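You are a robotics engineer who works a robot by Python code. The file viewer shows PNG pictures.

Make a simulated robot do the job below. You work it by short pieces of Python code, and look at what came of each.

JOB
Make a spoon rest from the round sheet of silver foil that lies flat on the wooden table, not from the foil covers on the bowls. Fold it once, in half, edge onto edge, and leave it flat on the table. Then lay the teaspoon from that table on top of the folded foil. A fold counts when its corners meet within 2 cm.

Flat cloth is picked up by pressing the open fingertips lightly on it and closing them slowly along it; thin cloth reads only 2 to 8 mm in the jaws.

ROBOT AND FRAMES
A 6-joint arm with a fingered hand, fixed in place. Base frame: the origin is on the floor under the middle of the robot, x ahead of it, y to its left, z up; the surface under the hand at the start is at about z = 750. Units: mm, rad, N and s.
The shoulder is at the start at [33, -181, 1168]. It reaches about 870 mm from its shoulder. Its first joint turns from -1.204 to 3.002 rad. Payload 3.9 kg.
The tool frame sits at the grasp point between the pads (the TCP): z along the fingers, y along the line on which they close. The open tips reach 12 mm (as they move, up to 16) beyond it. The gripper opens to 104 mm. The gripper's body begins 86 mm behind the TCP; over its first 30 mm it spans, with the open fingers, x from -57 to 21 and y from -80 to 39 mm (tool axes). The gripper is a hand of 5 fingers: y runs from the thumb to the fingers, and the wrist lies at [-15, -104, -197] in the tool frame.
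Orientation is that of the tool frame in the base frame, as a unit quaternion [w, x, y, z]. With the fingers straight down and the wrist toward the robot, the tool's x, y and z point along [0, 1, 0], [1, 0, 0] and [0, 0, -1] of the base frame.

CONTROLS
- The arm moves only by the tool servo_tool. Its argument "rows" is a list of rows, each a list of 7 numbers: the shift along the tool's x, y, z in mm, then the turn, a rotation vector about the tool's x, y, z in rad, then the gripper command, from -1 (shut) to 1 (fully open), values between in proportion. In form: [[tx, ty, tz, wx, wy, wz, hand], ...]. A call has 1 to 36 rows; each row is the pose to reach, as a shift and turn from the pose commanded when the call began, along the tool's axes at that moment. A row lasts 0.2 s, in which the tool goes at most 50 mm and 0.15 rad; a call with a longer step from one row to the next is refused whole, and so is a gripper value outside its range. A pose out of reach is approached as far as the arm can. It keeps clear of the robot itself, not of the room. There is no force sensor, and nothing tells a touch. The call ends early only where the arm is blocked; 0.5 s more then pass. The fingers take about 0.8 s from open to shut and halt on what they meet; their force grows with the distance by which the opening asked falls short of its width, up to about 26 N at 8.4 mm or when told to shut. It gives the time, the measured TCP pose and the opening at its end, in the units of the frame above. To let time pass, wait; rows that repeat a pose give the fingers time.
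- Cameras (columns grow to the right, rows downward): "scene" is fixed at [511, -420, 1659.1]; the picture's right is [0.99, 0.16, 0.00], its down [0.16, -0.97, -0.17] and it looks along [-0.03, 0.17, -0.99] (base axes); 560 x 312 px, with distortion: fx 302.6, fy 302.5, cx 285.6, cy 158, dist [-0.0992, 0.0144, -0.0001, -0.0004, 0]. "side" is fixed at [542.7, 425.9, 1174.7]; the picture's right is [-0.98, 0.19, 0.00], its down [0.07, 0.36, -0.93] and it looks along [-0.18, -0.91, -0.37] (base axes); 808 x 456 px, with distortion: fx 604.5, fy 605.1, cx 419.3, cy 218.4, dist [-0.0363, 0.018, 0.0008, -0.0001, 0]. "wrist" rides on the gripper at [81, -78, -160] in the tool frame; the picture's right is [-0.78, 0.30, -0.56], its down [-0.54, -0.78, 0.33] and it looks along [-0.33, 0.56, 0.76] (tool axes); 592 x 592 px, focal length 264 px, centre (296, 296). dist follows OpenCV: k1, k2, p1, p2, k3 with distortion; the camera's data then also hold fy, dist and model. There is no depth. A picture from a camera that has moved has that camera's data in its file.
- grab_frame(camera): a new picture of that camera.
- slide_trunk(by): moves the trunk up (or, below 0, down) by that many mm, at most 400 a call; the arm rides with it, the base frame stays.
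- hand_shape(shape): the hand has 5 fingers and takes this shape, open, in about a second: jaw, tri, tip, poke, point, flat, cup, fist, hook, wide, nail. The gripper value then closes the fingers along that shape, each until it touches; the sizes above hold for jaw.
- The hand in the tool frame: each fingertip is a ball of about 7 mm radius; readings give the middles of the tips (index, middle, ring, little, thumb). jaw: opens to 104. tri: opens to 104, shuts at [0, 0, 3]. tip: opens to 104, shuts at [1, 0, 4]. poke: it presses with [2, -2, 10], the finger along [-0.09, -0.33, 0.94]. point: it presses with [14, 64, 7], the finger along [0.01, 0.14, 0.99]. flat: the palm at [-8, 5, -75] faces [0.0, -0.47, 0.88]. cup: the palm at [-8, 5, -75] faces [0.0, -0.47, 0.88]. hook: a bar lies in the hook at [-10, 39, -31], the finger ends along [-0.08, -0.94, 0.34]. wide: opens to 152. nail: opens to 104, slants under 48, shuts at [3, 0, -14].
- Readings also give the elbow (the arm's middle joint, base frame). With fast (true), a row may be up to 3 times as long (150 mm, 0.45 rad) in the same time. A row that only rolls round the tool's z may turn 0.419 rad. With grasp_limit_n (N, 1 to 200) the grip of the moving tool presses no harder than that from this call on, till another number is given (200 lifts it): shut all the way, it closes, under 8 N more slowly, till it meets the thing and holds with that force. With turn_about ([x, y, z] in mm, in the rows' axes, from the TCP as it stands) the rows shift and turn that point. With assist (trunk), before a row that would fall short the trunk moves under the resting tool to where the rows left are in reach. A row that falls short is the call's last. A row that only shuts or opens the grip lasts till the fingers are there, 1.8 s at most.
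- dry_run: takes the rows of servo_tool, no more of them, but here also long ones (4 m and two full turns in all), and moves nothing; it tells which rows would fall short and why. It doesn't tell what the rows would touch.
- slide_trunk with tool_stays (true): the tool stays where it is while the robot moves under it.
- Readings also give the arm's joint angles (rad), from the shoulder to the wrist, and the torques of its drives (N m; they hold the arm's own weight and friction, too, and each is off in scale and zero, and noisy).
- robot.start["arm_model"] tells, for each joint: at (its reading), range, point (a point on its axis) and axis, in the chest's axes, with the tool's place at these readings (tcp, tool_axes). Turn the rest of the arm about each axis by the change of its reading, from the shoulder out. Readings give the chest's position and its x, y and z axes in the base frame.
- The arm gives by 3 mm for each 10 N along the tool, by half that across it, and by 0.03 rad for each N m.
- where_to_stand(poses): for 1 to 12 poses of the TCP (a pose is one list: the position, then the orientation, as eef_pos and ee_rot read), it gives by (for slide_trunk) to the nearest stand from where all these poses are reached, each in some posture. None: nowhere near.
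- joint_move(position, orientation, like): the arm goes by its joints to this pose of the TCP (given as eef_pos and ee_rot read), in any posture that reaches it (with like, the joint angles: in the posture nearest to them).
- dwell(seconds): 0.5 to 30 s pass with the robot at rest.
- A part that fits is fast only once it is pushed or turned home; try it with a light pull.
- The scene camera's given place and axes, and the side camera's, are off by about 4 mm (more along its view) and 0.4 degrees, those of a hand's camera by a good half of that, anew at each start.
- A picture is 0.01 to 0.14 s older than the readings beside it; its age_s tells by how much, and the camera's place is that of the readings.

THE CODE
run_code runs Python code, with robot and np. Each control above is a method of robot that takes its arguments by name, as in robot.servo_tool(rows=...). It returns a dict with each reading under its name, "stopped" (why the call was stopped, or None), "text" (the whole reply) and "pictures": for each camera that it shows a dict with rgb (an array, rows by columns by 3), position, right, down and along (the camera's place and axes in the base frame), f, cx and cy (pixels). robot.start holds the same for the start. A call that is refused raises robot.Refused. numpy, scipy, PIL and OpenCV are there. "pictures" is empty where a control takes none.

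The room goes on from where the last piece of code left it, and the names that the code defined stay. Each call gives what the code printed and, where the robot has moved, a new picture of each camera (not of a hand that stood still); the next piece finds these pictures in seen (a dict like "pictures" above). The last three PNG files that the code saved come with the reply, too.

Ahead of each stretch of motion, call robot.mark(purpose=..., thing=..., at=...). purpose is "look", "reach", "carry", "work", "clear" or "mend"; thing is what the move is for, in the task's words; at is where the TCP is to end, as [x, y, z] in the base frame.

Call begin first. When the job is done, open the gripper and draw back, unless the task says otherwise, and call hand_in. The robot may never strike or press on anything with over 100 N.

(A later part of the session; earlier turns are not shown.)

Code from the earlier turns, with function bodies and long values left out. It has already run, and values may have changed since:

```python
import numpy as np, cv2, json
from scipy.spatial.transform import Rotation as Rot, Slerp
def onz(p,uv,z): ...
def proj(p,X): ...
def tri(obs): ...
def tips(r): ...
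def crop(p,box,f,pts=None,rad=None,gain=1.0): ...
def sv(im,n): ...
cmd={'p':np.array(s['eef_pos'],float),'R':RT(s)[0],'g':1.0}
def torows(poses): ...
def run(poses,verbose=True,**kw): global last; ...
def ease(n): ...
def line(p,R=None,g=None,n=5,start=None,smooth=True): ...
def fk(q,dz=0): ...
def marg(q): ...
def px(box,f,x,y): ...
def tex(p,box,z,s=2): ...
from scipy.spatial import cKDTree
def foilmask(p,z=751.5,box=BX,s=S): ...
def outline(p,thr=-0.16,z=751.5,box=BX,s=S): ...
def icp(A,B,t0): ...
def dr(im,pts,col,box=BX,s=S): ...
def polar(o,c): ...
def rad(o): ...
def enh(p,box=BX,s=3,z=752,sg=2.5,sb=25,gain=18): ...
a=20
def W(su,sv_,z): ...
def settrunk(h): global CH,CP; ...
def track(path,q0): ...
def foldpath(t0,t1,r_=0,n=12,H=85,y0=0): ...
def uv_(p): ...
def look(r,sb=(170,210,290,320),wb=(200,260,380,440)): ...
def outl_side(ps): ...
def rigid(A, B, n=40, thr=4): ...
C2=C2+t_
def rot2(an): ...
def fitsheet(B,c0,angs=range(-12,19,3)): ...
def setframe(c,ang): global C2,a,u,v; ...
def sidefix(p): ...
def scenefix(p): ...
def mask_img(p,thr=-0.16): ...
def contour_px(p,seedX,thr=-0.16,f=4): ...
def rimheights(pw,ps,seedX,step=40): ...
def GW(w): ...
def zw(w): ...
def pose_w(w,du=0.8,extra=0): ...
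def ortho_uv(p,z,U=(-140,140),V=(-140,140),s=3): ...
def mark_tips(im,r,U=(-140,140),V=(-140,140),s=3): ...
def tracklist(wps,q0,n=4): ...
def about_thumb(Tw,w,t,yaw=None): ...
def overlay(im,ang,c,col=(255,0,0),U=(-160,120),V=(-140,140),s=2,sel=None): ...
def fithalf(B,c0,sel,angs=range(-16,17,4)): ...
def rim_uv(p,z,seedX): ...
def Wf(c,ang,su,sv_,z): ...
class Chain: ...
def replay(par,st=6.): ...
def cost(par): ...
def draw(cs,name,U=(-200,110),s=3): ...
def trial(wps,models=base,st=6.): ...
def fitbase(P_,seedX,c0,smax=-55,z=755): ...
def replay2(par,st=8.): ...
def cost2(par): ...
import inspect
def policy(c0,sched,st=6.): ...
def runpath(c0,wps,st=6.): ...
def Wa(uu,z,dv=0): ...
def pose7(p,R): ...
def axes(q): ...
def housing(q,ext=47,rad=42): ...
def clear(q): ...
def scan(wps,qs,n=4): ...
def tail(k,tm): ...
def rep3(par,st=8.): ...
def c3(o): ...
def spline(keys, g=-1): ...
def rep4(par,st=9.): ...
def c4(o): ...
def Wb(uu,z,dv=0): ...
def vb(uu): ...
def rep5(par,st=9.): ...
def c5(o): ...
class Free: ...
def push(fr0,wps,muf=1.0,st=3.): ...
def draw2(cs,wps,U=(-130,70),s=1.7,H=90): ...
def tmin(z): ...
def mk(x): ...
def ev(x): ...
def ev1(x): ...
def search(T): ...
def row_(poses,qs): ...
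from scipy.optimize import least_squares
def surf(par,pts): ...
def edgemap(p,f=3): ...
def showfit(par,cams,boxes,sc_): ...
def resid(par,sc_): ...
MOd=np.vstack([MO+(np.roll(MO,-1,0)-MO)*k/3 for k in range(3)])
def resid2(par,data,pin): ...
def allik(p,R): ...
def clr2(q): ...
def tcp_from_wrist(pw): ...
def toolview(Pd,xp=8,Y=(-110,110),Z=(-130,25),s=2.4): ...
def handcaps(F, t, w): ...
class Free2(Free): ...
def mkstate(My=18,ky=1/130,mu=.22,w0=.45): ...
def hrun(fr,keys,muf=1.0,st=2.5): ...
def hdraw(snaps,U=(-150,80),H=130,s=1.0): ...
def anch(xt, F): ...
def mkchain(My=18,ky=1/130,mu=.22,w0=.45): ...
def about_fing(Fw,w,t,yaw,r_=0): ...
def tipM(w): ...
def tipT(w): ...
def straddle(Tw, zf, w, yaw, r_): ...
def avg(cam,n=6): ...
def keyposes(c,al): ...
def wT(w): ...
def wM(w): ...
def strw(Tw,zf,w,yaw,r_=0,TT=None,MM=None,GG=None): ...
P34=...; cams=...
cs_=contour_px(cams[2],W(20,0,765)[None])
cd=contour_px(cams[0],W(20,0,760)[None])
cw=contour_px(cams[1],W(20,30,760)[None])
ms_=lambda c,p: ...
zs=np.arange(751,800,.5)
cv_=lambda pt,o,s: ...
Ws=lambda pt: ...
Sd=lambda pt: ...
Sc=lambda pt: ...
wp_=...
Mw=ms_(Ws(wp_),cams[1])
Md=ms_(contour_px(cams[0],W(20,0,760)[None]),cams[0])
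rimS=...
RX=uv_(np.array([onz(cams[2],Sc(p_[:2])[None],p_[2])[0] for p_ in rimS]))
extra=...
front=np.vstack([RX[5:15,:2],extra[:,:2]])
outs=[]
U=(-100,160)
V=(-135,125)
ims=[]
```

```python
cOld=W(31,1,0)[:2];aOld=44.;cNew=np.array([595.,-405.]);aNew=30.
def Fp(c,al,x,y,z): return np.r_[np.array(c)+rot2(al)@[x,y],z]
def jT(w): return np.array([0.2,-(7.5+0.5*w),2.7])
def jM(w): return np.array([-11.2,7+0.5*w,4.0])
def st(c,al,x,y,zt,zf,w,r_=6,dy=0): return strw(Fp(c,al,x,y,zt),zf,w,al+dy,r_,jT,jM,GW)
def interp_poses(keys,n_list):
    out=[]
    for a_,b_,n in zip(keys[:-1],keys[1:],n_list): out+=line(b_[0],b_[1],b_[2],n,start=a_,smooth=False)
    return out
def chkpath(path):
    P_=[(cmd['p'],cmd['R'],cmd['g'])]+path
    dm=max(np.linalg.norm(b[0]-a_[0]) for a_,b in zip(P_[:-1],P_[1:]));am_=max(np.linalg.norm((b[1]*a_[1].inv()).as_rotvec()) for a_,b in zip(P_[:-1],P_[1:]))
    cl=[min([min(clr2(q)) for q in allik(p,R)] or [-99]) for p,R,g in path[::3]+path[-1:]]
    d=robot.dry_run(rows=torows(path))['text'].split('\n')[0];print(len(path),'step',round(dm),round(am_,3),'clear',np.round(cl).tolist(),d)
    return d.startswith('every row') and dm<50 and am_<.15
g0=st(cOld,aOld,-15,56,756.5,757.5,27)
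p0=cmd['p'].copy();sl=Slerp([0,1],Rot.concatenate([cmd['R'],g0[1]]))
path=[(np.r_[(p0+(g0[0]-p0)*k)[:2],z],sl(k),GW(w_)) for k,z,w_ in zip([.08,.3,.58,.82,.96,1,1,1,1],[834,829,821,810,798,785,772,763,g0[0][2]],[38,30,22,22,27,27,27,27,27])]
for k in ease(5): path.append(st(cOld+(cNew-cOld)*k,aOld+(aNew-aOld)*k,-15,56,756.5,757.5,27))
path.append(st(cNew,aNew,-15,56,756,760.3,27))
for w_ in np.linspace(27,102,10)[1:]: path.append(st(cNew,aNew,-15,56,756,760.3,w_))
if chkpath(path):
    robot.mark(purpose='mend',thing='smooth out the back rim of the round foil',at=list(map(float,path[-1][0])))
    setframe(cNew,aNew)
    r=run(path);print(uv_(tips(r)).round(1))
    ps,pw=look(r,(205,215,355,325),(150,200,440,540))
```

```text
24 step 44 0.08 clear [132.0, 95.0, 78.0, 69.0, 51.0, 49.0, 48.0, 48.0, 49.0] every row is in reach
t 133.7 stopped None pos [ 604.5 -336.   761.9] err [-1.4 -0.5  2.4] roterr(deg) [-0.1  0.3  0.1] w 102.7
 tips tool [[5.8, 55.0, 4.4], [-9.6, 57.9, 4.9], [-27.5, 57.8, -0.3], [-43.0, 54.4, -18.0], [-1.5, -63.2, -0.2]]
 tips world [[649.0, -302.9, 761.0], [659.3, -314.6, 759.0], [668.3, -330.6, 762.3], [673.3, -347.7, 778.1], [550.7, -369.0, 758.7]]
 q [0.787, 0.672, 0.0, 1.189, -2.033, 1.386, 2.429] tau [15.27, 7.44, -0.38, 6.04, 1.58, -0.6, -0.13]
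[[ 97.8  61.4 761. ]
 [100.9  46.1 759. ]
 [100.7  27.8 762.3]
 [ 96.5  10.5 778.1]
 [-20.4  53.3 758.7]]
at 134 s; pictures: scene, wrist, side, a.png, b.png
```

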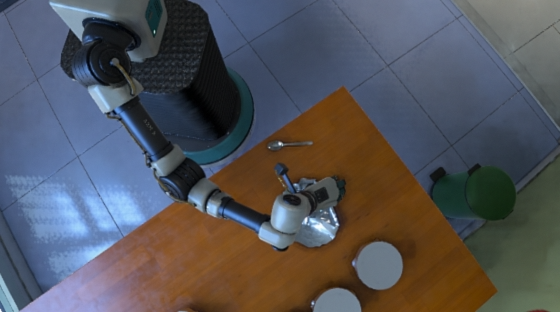

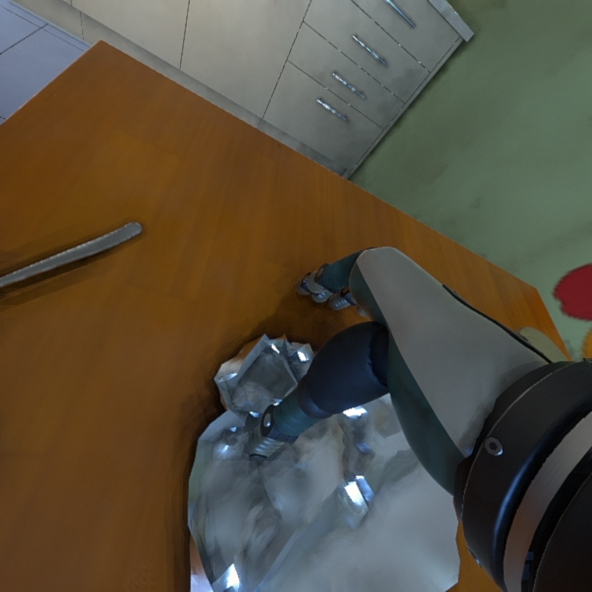

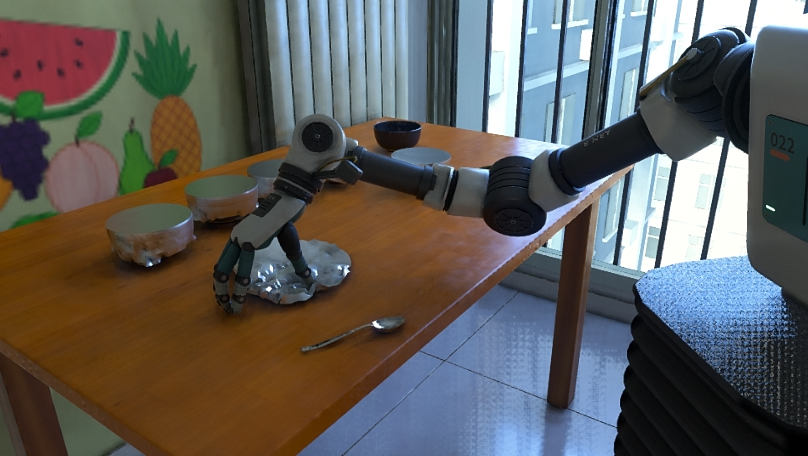

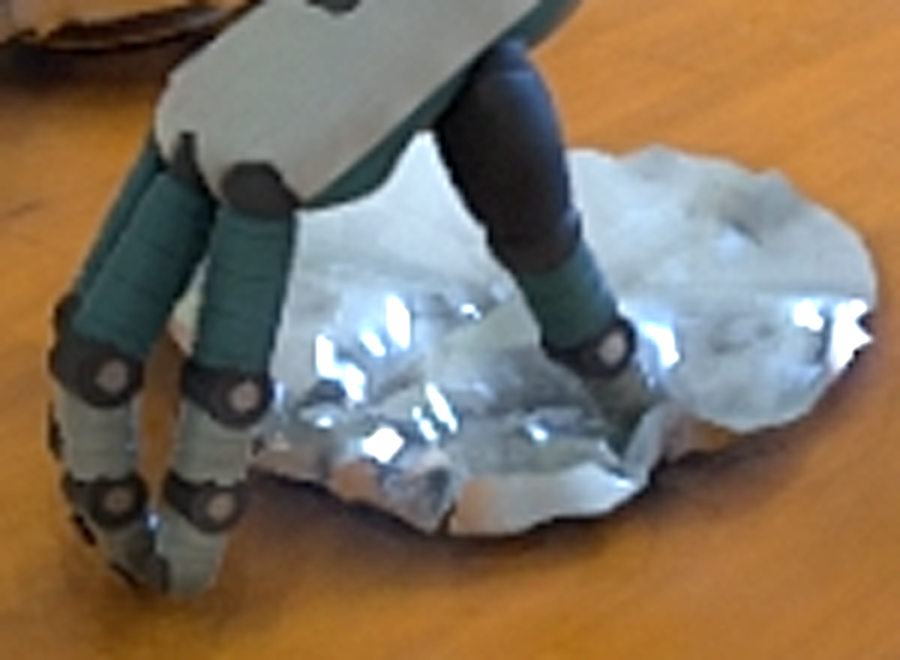

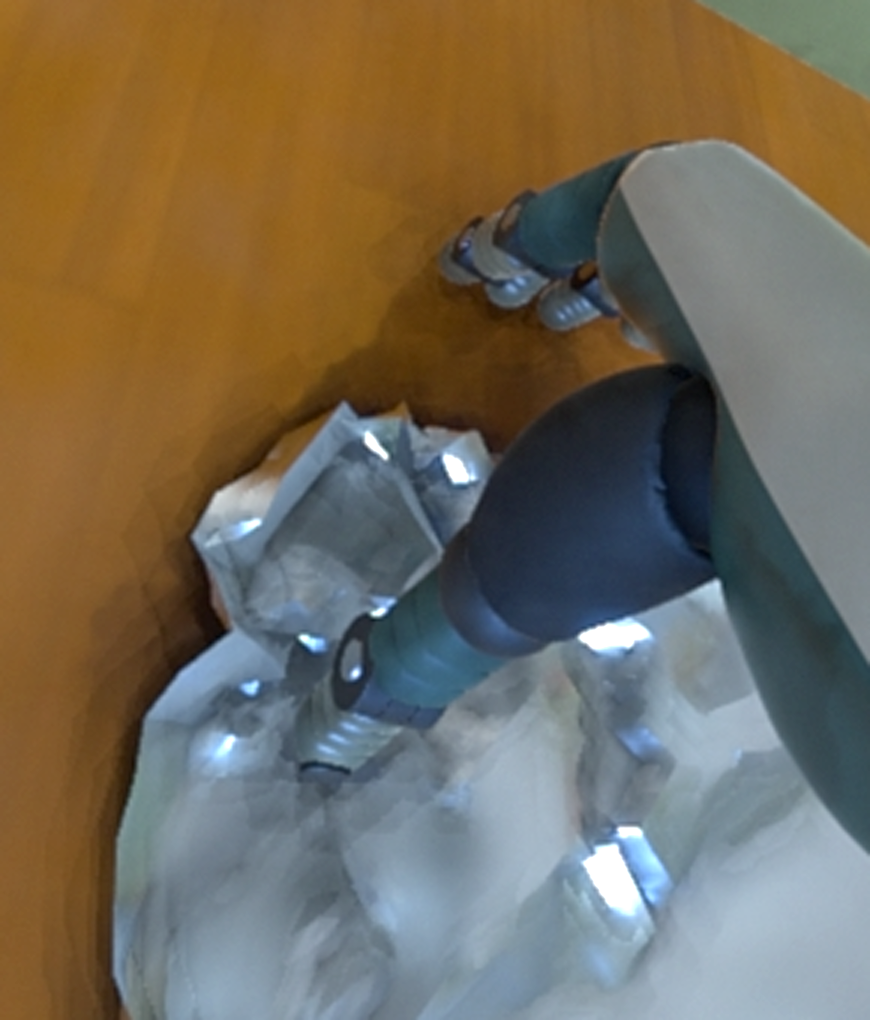

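```python
P35=dict(seen);P35['wrist']=avg('wrist',3);P35['side']=avg('side',3);P35['scene']=avg('scene',3);cams=[sidefix(P35['side']),P35['wrist'],scenefix(P35['scene'])]
U=(-140,110);V=(-130,120)
sv(np.hstack([ortho_uv(cams[1],762,U,V,2.6),ortho_uv(cams[2],765,U,V,2.6)]),'c')
sv(crop(P35['side'],(225,228,360,312),9,None,7,1.7),'b')
sv(crop(P35['wrist'],(180,320,340,500),6,None,7,1.5),'a')
```

```text
at 134 s; pictures: c.png, b.png, a.png
```

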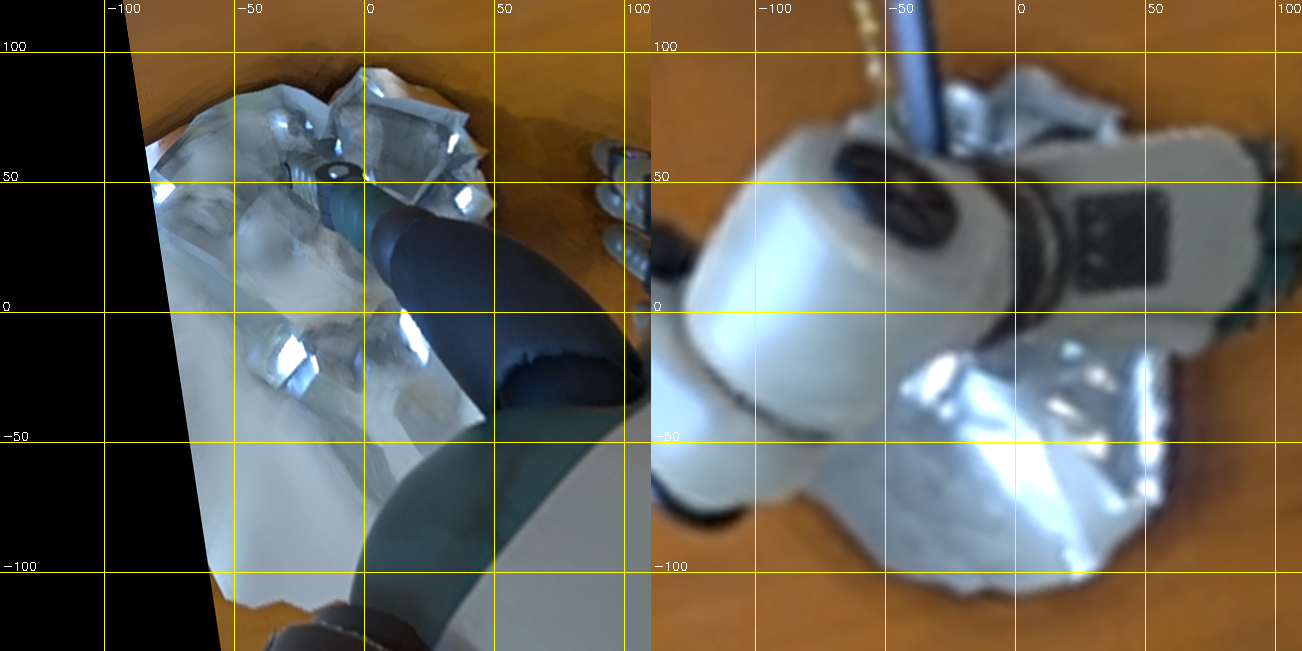

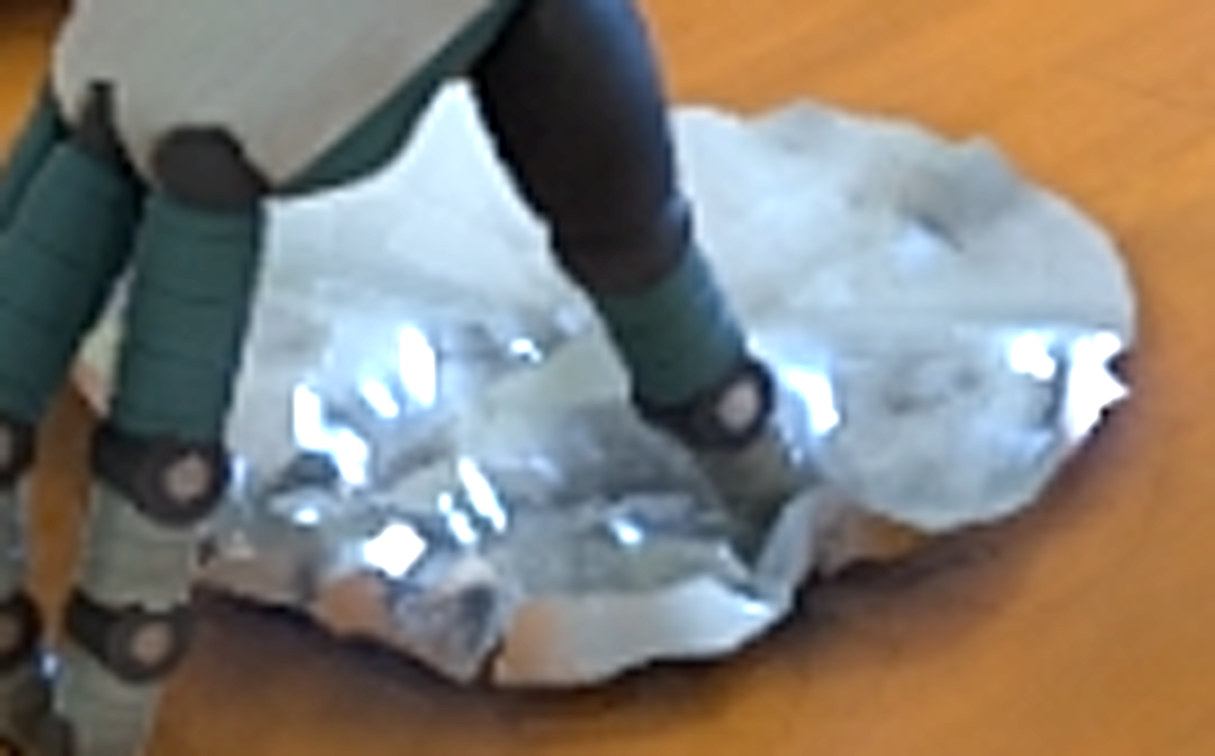

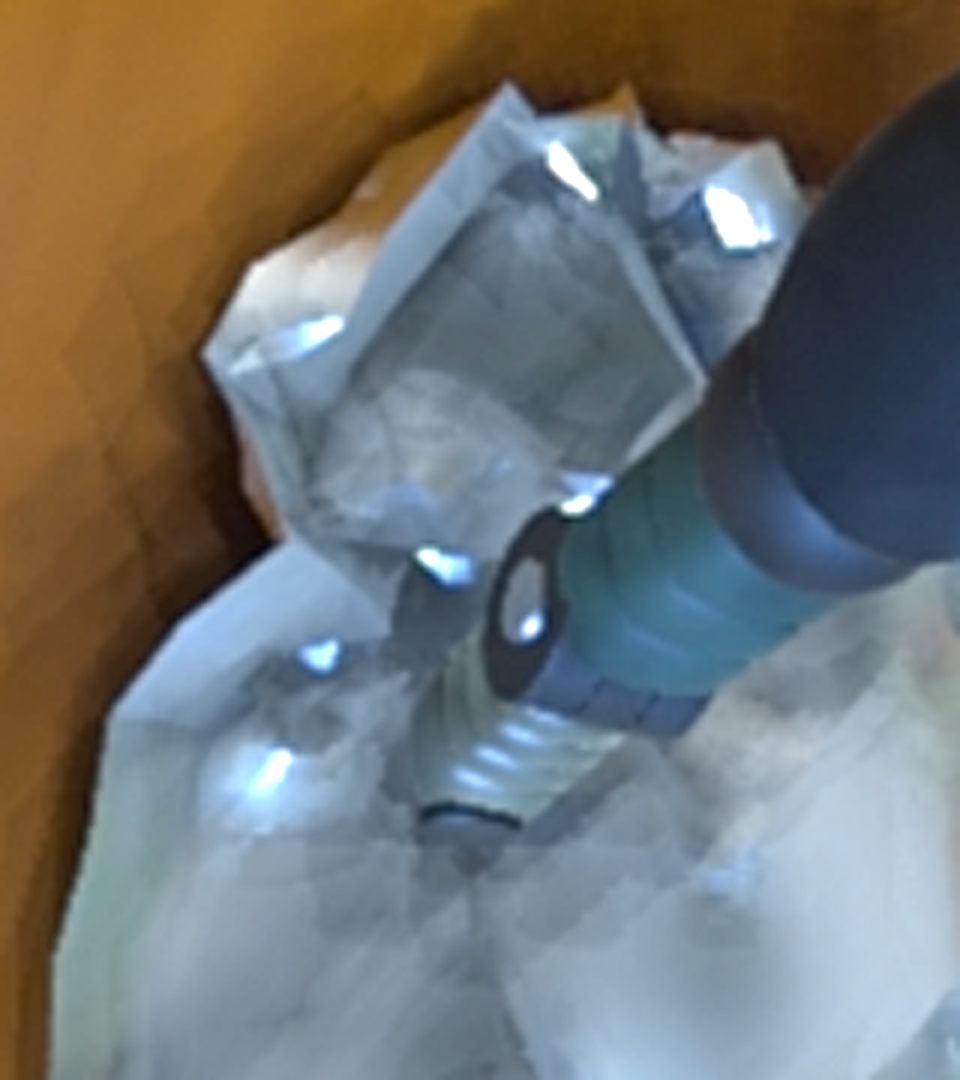

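```python
g0=st(C2,a,-34,58,756.5,757.5,37,5)
p0=cmd['p'].copy();sl=Slerp([0,1],Rot.concatenate([cmd['R'],g0[1]]))
path=[(np.r_[(p0+(g0[0]-p0)*k)[:2],z],sl(k),GW(w_)) for k,z,w_ in zip([0,.08,.35,.7,.95,1,1],[770,783,790,792,790,787,784],[102,92,68,44,28,28,28])]
robot.mark(purpose='mend',thing='pull the pleat out of the round foil',at=list(map(float,g0[0])))
if chkpath(path):
    r=run(path,grasp_limit_n=200,verbose=False);print(r['grip_width'],r['fingertips'])
    path=[(np.r_[g0[0][:2],z],g0[1],GW(w_)) for z,w_ in zip([778,770,763,g0[0][2]],[33,33,37,37])]
    r=run(path,grasp_limit_n=1);print(uv_(tips(r)).round(1))
    ps,pw=look(r,(215,215,365,325),(150,230,440,570))
```

```text
7 step 18 0.006 clear [52.0, 62.0, 63.0, 63.0] every row is in reach
30.8 [[6.2, 19.0, 2.6], [-11.1, 21.3, 4.5], [-27.5, 22.0, 1.1], [-42.6, 24.0, -12.1], [-0.1, -20.2, 1.7]]
t 137.0 stopped None pos [ 558.3 -361.6  763.5] err [-2.  -2.1  5.3] roterr(deg) [0.2 0.2 0.1] w 36.6
 tips tool [[5.9, 25.9, 4.5], [-11.1, 25.9, 3.5], [-28.0, 26.2, 0.0], [-43.2, 27.1, -11.9], [-0.5, -25.3, 3.4]]
 tips world [[577.7, -343.1, 761.2], [586.3, -357.8, 760.6], [595.1, -372.5, 762.6], [603.4, -386.4, 773.1], [536.7, -374.3, 758.5]]
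 q [0.616, 0.826, 0.0, 1.33, -1.862, 1.321, 2.461] tau [10.38, 8.11, -0.35, 3.52, 0.81, -0.23, -0.18]
[[ 16.   62.3 761.2]
 [ 16.1  45.3 760.6]
 [ 16.3  28.1 762.6]
 [ 16.6  11.9 773.1]
 [-35.1  55.7 758.5]]
at 137 s; pictures: scene, wrist, side, a.png, b.png
```

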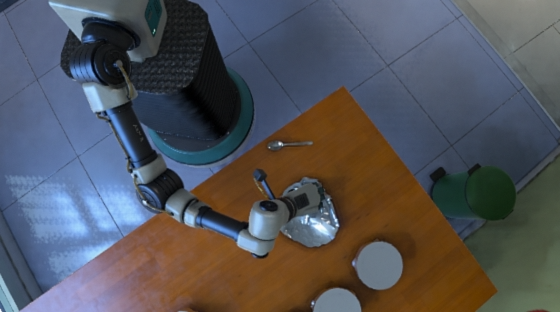

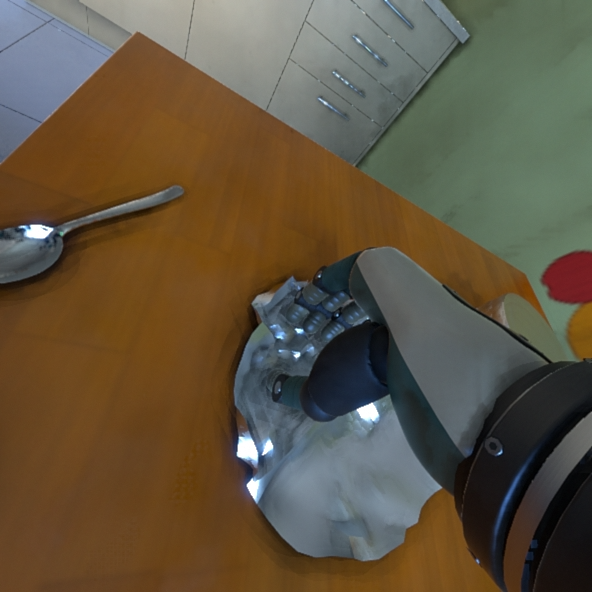

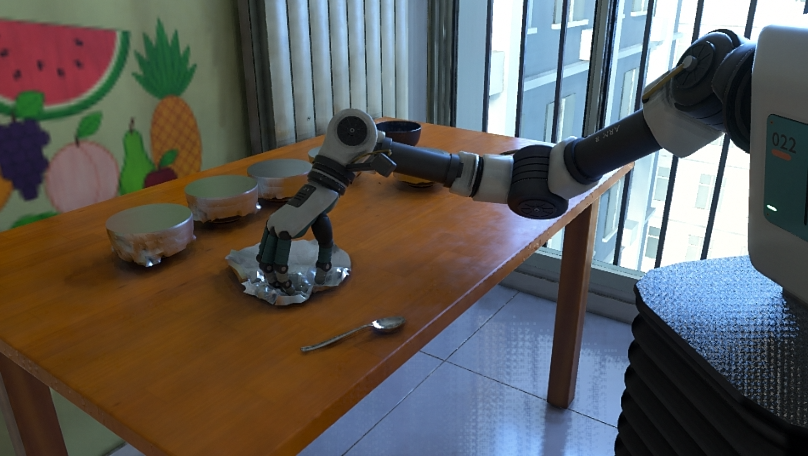

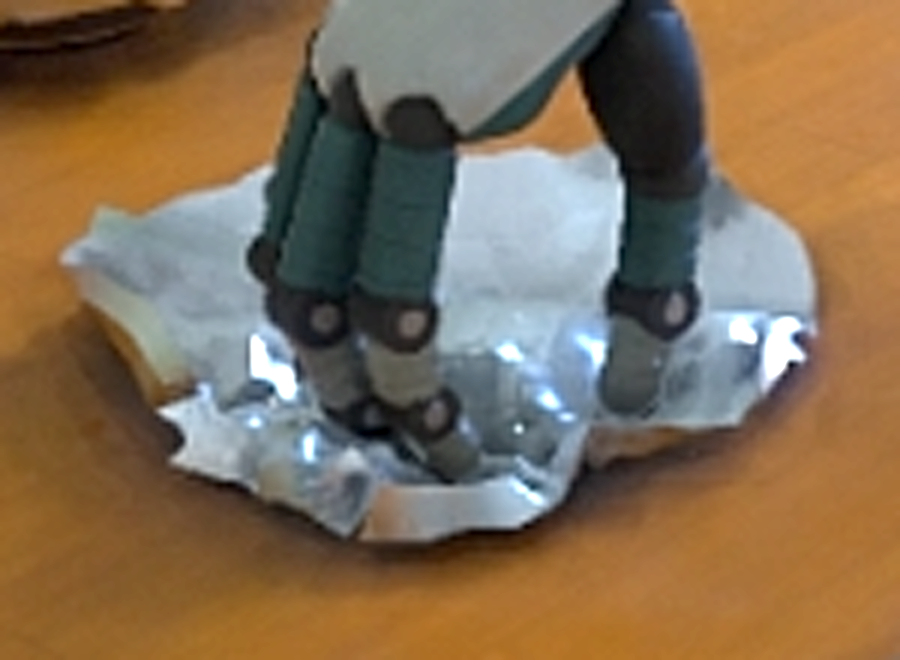

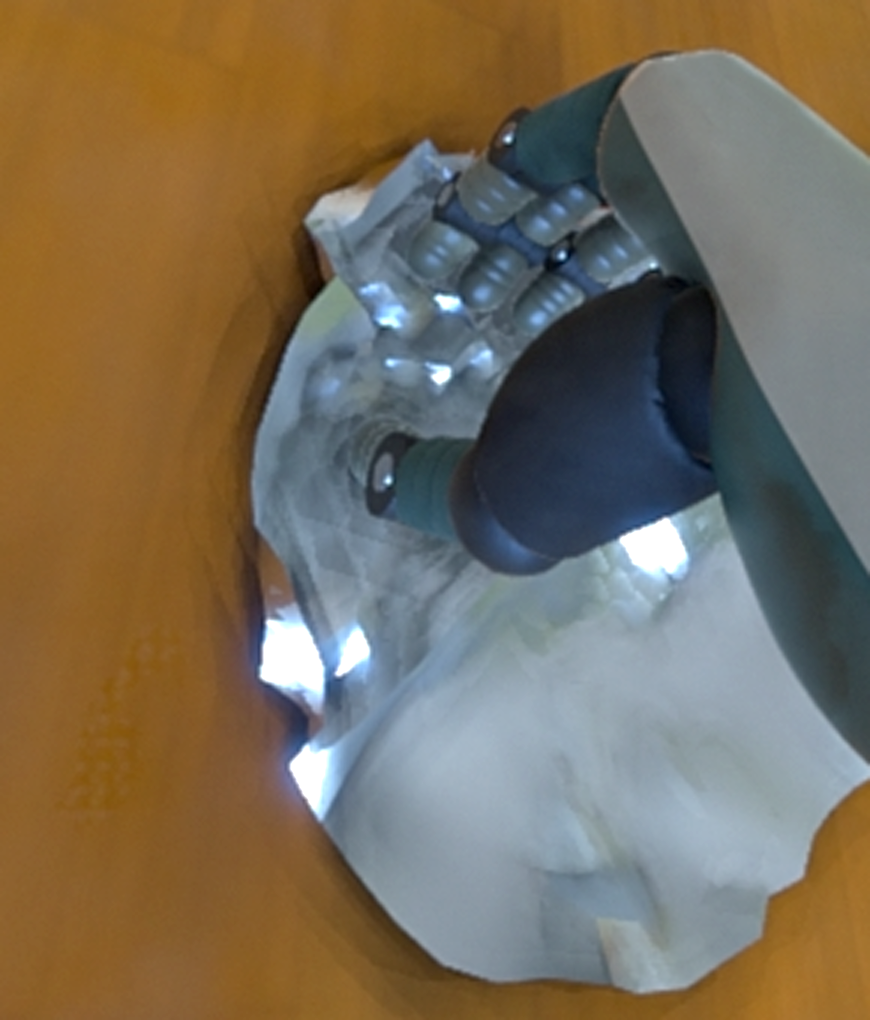

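```python
path=[st(C2,a,-34,58,756.3-.1*i,757.3,w_,5) for i,w_ in enumerate((41.5,46,50.5,55,59,63))]
r=run(path,grasp_limit_n=1);print(uv_(tips(r)).round(1))
ps,pw=look(r,(210,215,360,325),(150,230,440,570))
```

```text
t 138.9 stopped None pos [ 570.7 -352.8  763.5] err [-0.9  0.1  5.7] roterr(deg) [-0.2  0.6  0.1] w 65.4
 tips tool [[6.0, 38.2, 4.3], [-11.4, 39.3, 3.7], [-28.2, 38.6, 0.1], [-42.1, 40.5, -12.7], [-0.7, -43.4, 2.7]]
 tips world [[600.7, -328.1, 761.2], [610.4, -342.6, 760.3], [618.2, -357.7, 762.4], [627.0, -369.9, 774.0], [533.5, -374.9, 759.1]]
 q [0.675, 0.775, 0.0, 1.299, -1.939, 1.363, 2.464] tau [9.5, 7.97, -0.32, 2.68, 0.38, 0.01, -0.21]
[[ 43.4  63.8 761.2]
 [ 44.5  46.4 760.3]
 [ 43.8  29.3 762.4]
 [ 45.3  14.4 774. ]
 [-38.2  56.8 759.1]]
at 139 s; pictures: scene, wrist, side, a.png, b.png
```

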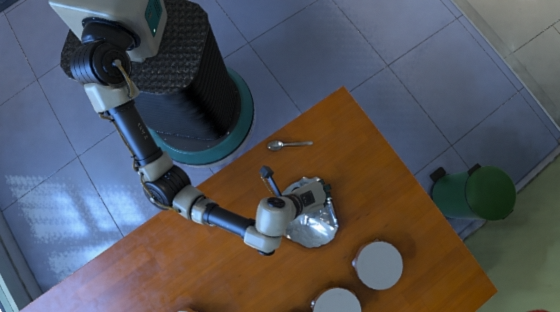

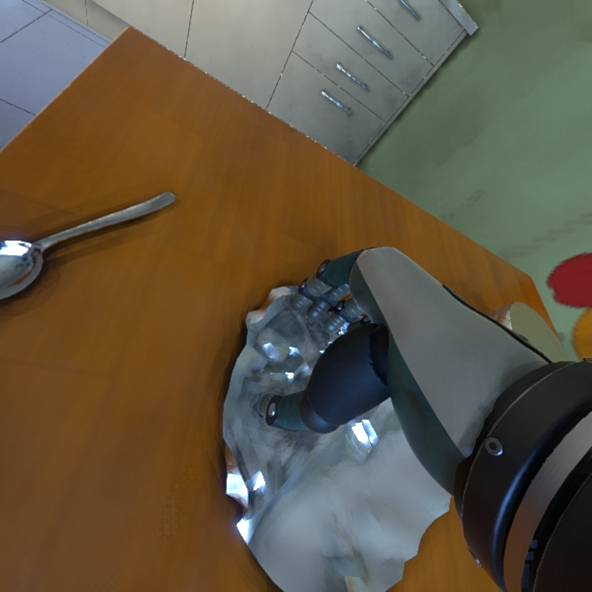

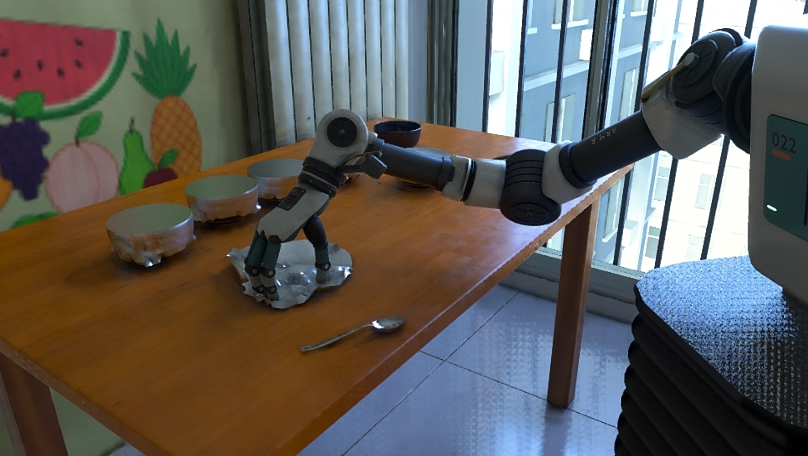

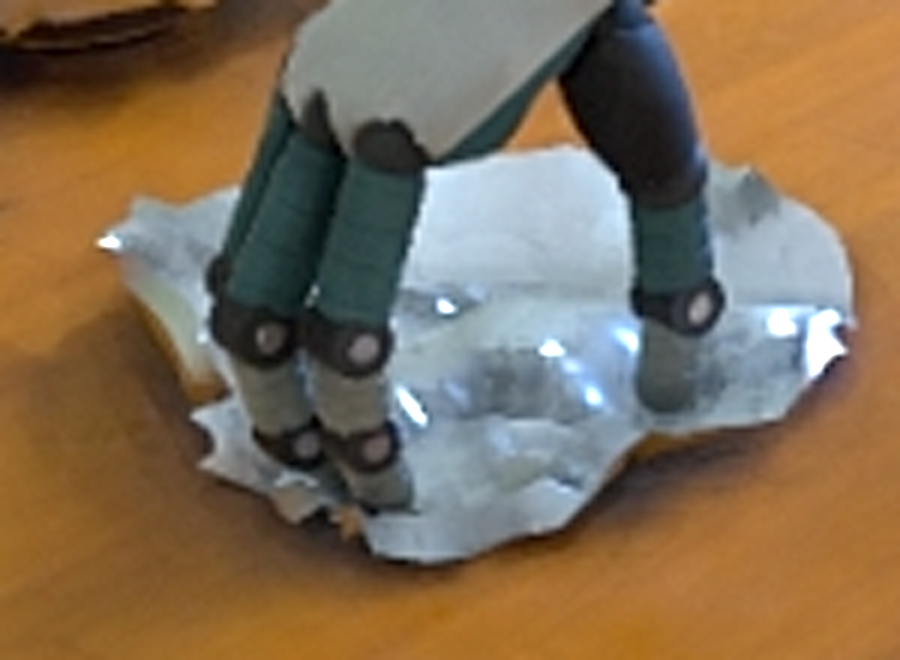

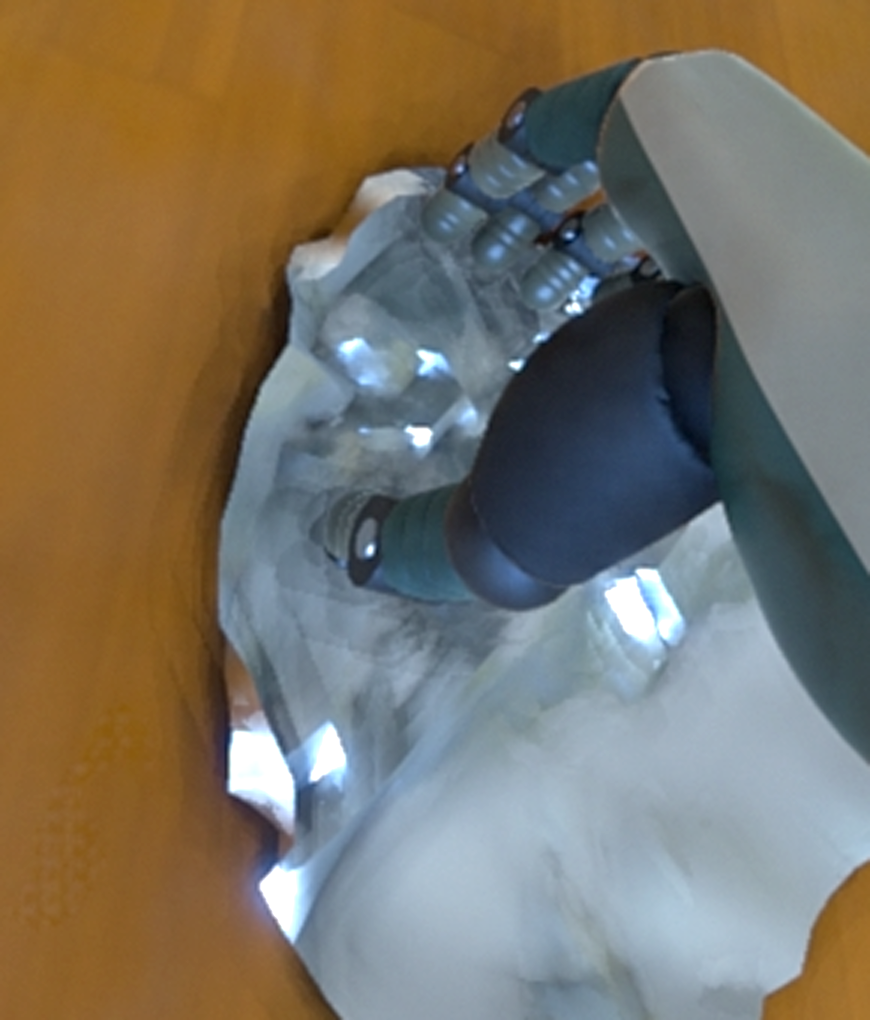

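```python
path=[st(C2,a,-34,58,755.6-.15*i,757.3,w_,5) for i,w_ in enumerate((67.5,72,76.5,81,85))]
r=run(path,grasp_limit_n=1);print(uv_(tips(r)).round(1))
ps,pw=look(r,(205,215,355,325),(150,230,440,570))
U=(-140,110);V=(-130,120)
sv(np.hstack([ortho_uv(pw,762,U,V,2.6),ortho_uv(scenefix(avg('scene',2)),765,U,V,2.6)]),'c')
```

```text
t 140.6 stopped None pos [ 580.8 -347.9  762.2] err [-0.3 -0.5  4.8] roterr(deg) [-0.2  0.5  0.1] w 88.0
 tips tool [[6.7, 51.2, 4.1], [-11.0, 48.7, 4.5], [-28.6, 47.6, 0.4], [-42.9, 48.2, -14.9], [-1.0, -52.4, 2.9]]
 tips world [[621.6, -316.1, 760.6], [628.4, -332.5, 758.6], [636.3, -348.6, 761.0], [644.2, -362.1, 775.0], [536.0, -374.7, 757.3]]
 q [0.71, 0.74, 0.0, 1.272, -1.977, 1.375, 2.457] tau [10.26, 7.42, -0.27, 3.73, 0.53, -0.07, -0.18]
[[ 67.5  63.7 760.6]
 [ 65.1  46.1 758.6]
 [ 64.   28.2 761. ]
 [ 64.1  12.6 775. ]
 [-36.   55.7 757.3]]
at 141 s; pictures: scene, wrist, side, a.png, b.png, c.png
```

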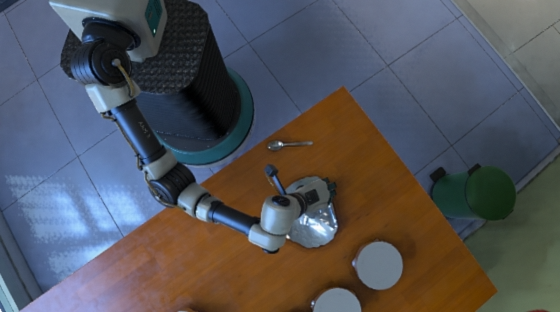

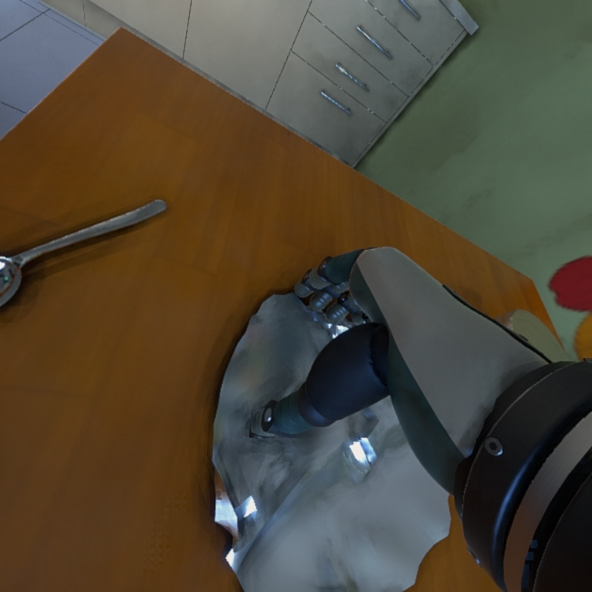

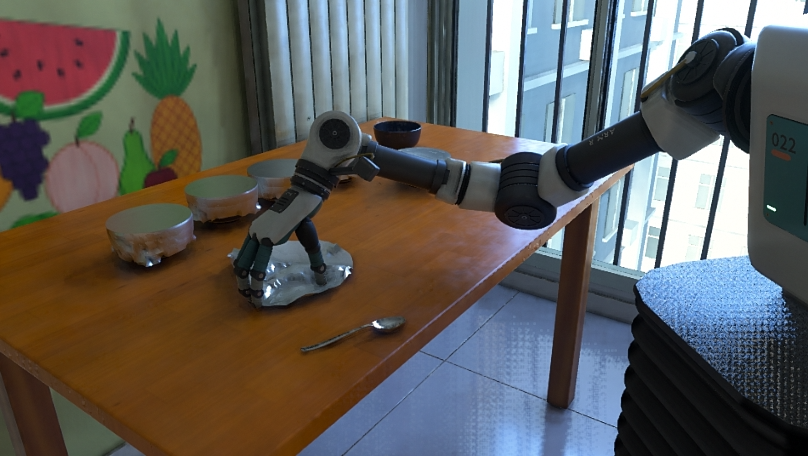

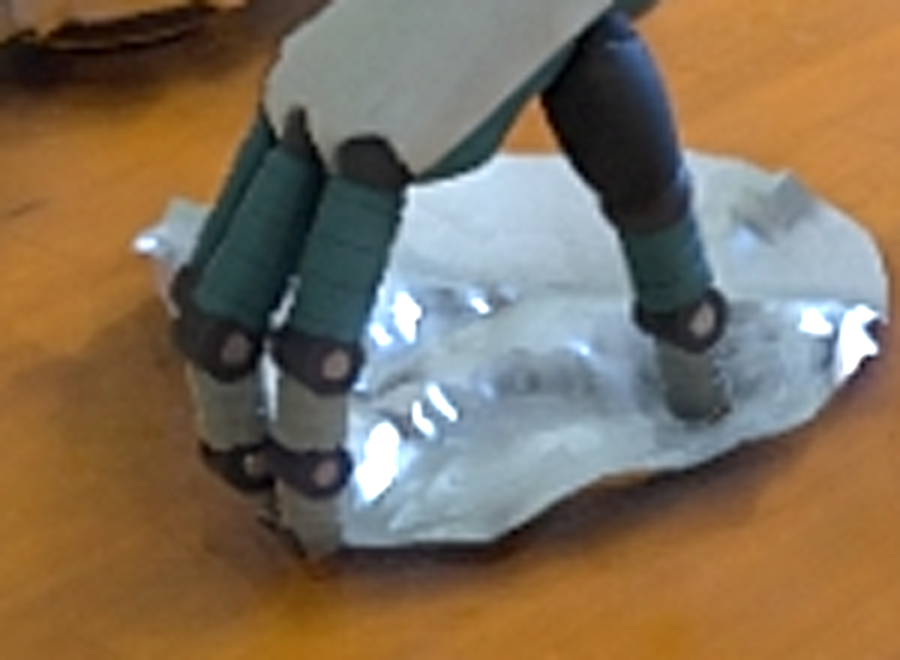

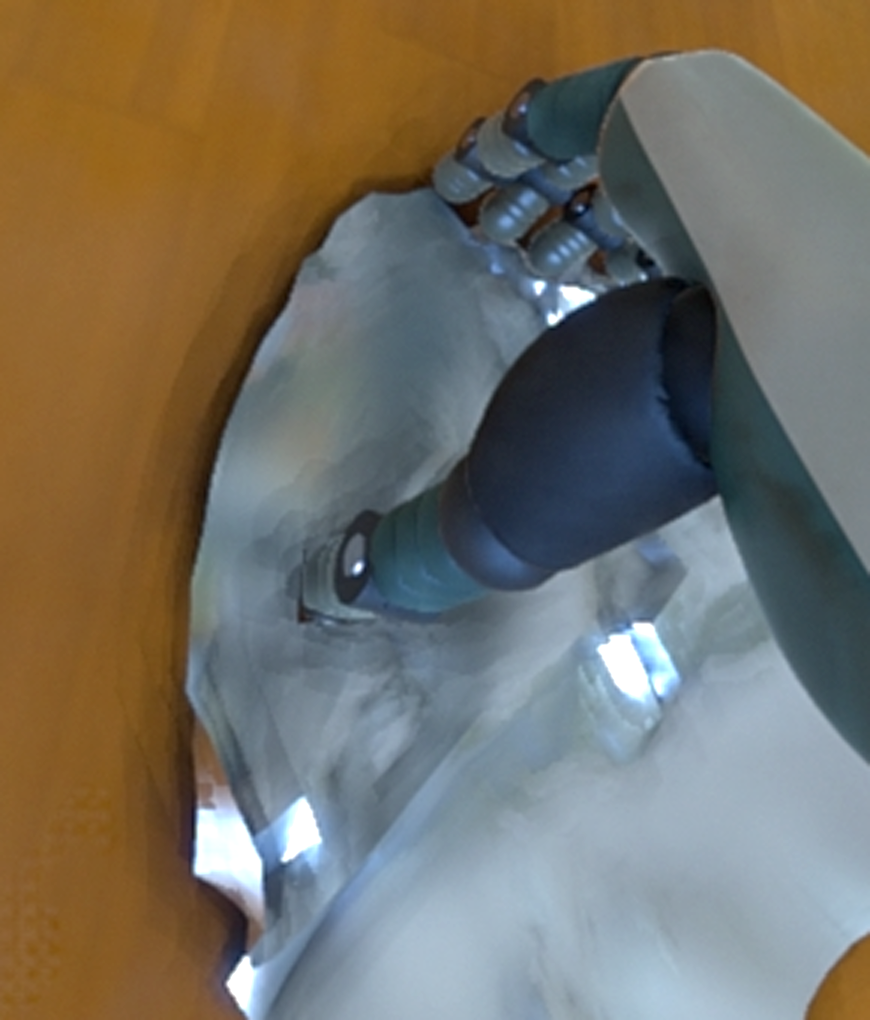

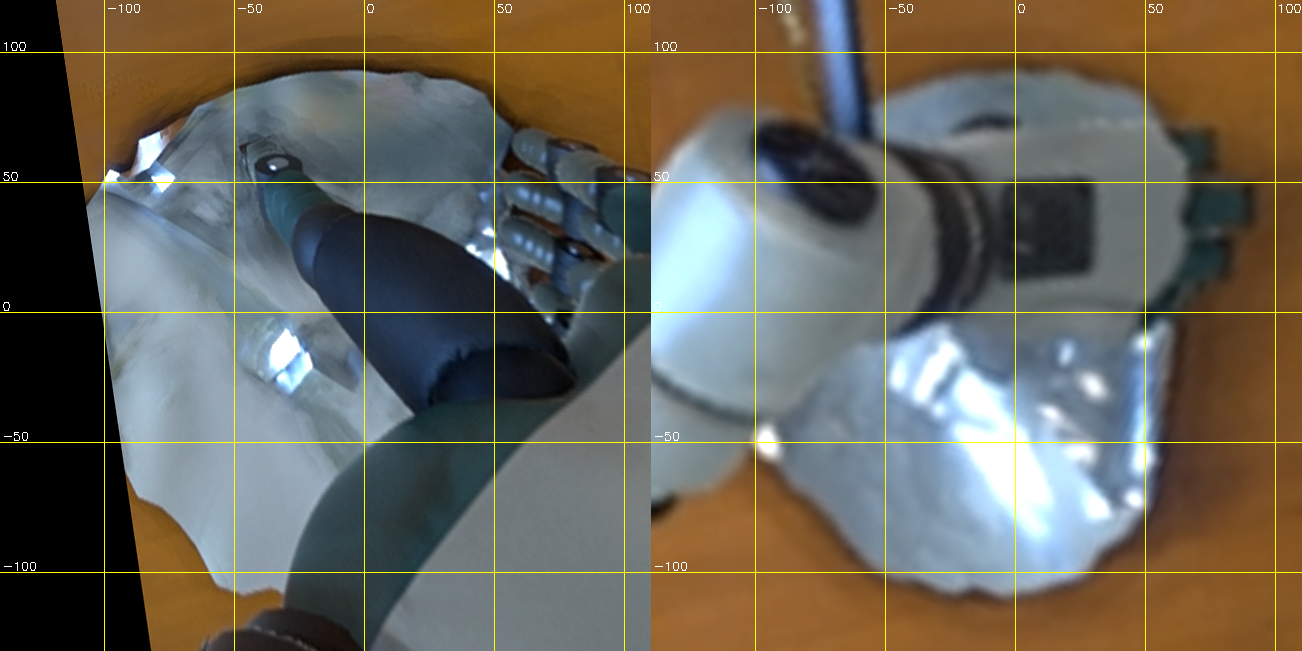

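```python
g0=st(C2,a,-40,8,756.5,757.5,37,5)
p0=cmd['p'].copy();sl=Slerp([0,1],Rot.concatenate([cmd['R'],g0[1]]))
path=[(np.r_[(p0+(g0[0]-p0)*k)[:2],z],sl(k),GW(w_)) for k,z,w_ in zip([0,.08,.35,.7,.95,1,1],[770,785,793,796,796,795,795],[85,80,62,42,28,28,28])]
robot.mark(purpose='mend',thing='smooth out the back rim of the round foil',at=list(map(float,path[-1][0])))
if chkpath(path):
    r=run(path,grasp_limit_n=200)
    P36={c:avg(c,3) for c in ('side','wrist','scene')};cams=[sidefix(P36['side']),P36['wrist'],scenefix(P36['scene'])]
    sv(crop(P36['side'],(220,235,330,315),11,None,7,1.7),'b')
    sv(crop(P36['wrist'],(200,235,380,380),6,None,7,1.5),'a')
    sv(np.hstack([ortho_uv(cams[1],760,U,V,2.6),ortho_uv(cams[2],765,U,V,2.6)]),'c')
```

```text
7 step 21 0.006 clear [53.0, 75.0, 80.0, 80.0] every row is in reach
t 142.6 stopped None pos [ 579.4 -406.4  797.3] err [-0.7 -0.6  2.3] roterr(deg) [ 0.1 -0.   0.1] w 27.4
 tips tool [[6.7, 19.1, 3.5], [-10.5, 19.4, 3.9], [-28.2, 22.7, 0.6], [-42.6, 24.2, -11.8], [-0.1, -19.7, 1.8]]
 tips world [[592.5, -390.7, 795.6], [601.5, -405.3, 793.8], [613.2, -419.2, 795.7], [621.7, -432.1, 806.9], [562.5, -416.2, 794.2]]
 q [0.782, 0.841, 0.0, 1.15, -1.868, 1.412, 2.354] tau [13.29, 9.26, -0.34, 5.88, 1.45, -0.5, -0.06]
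at 143 s; pictures: scene, wrist, side, b.png, a.png, c.png
```

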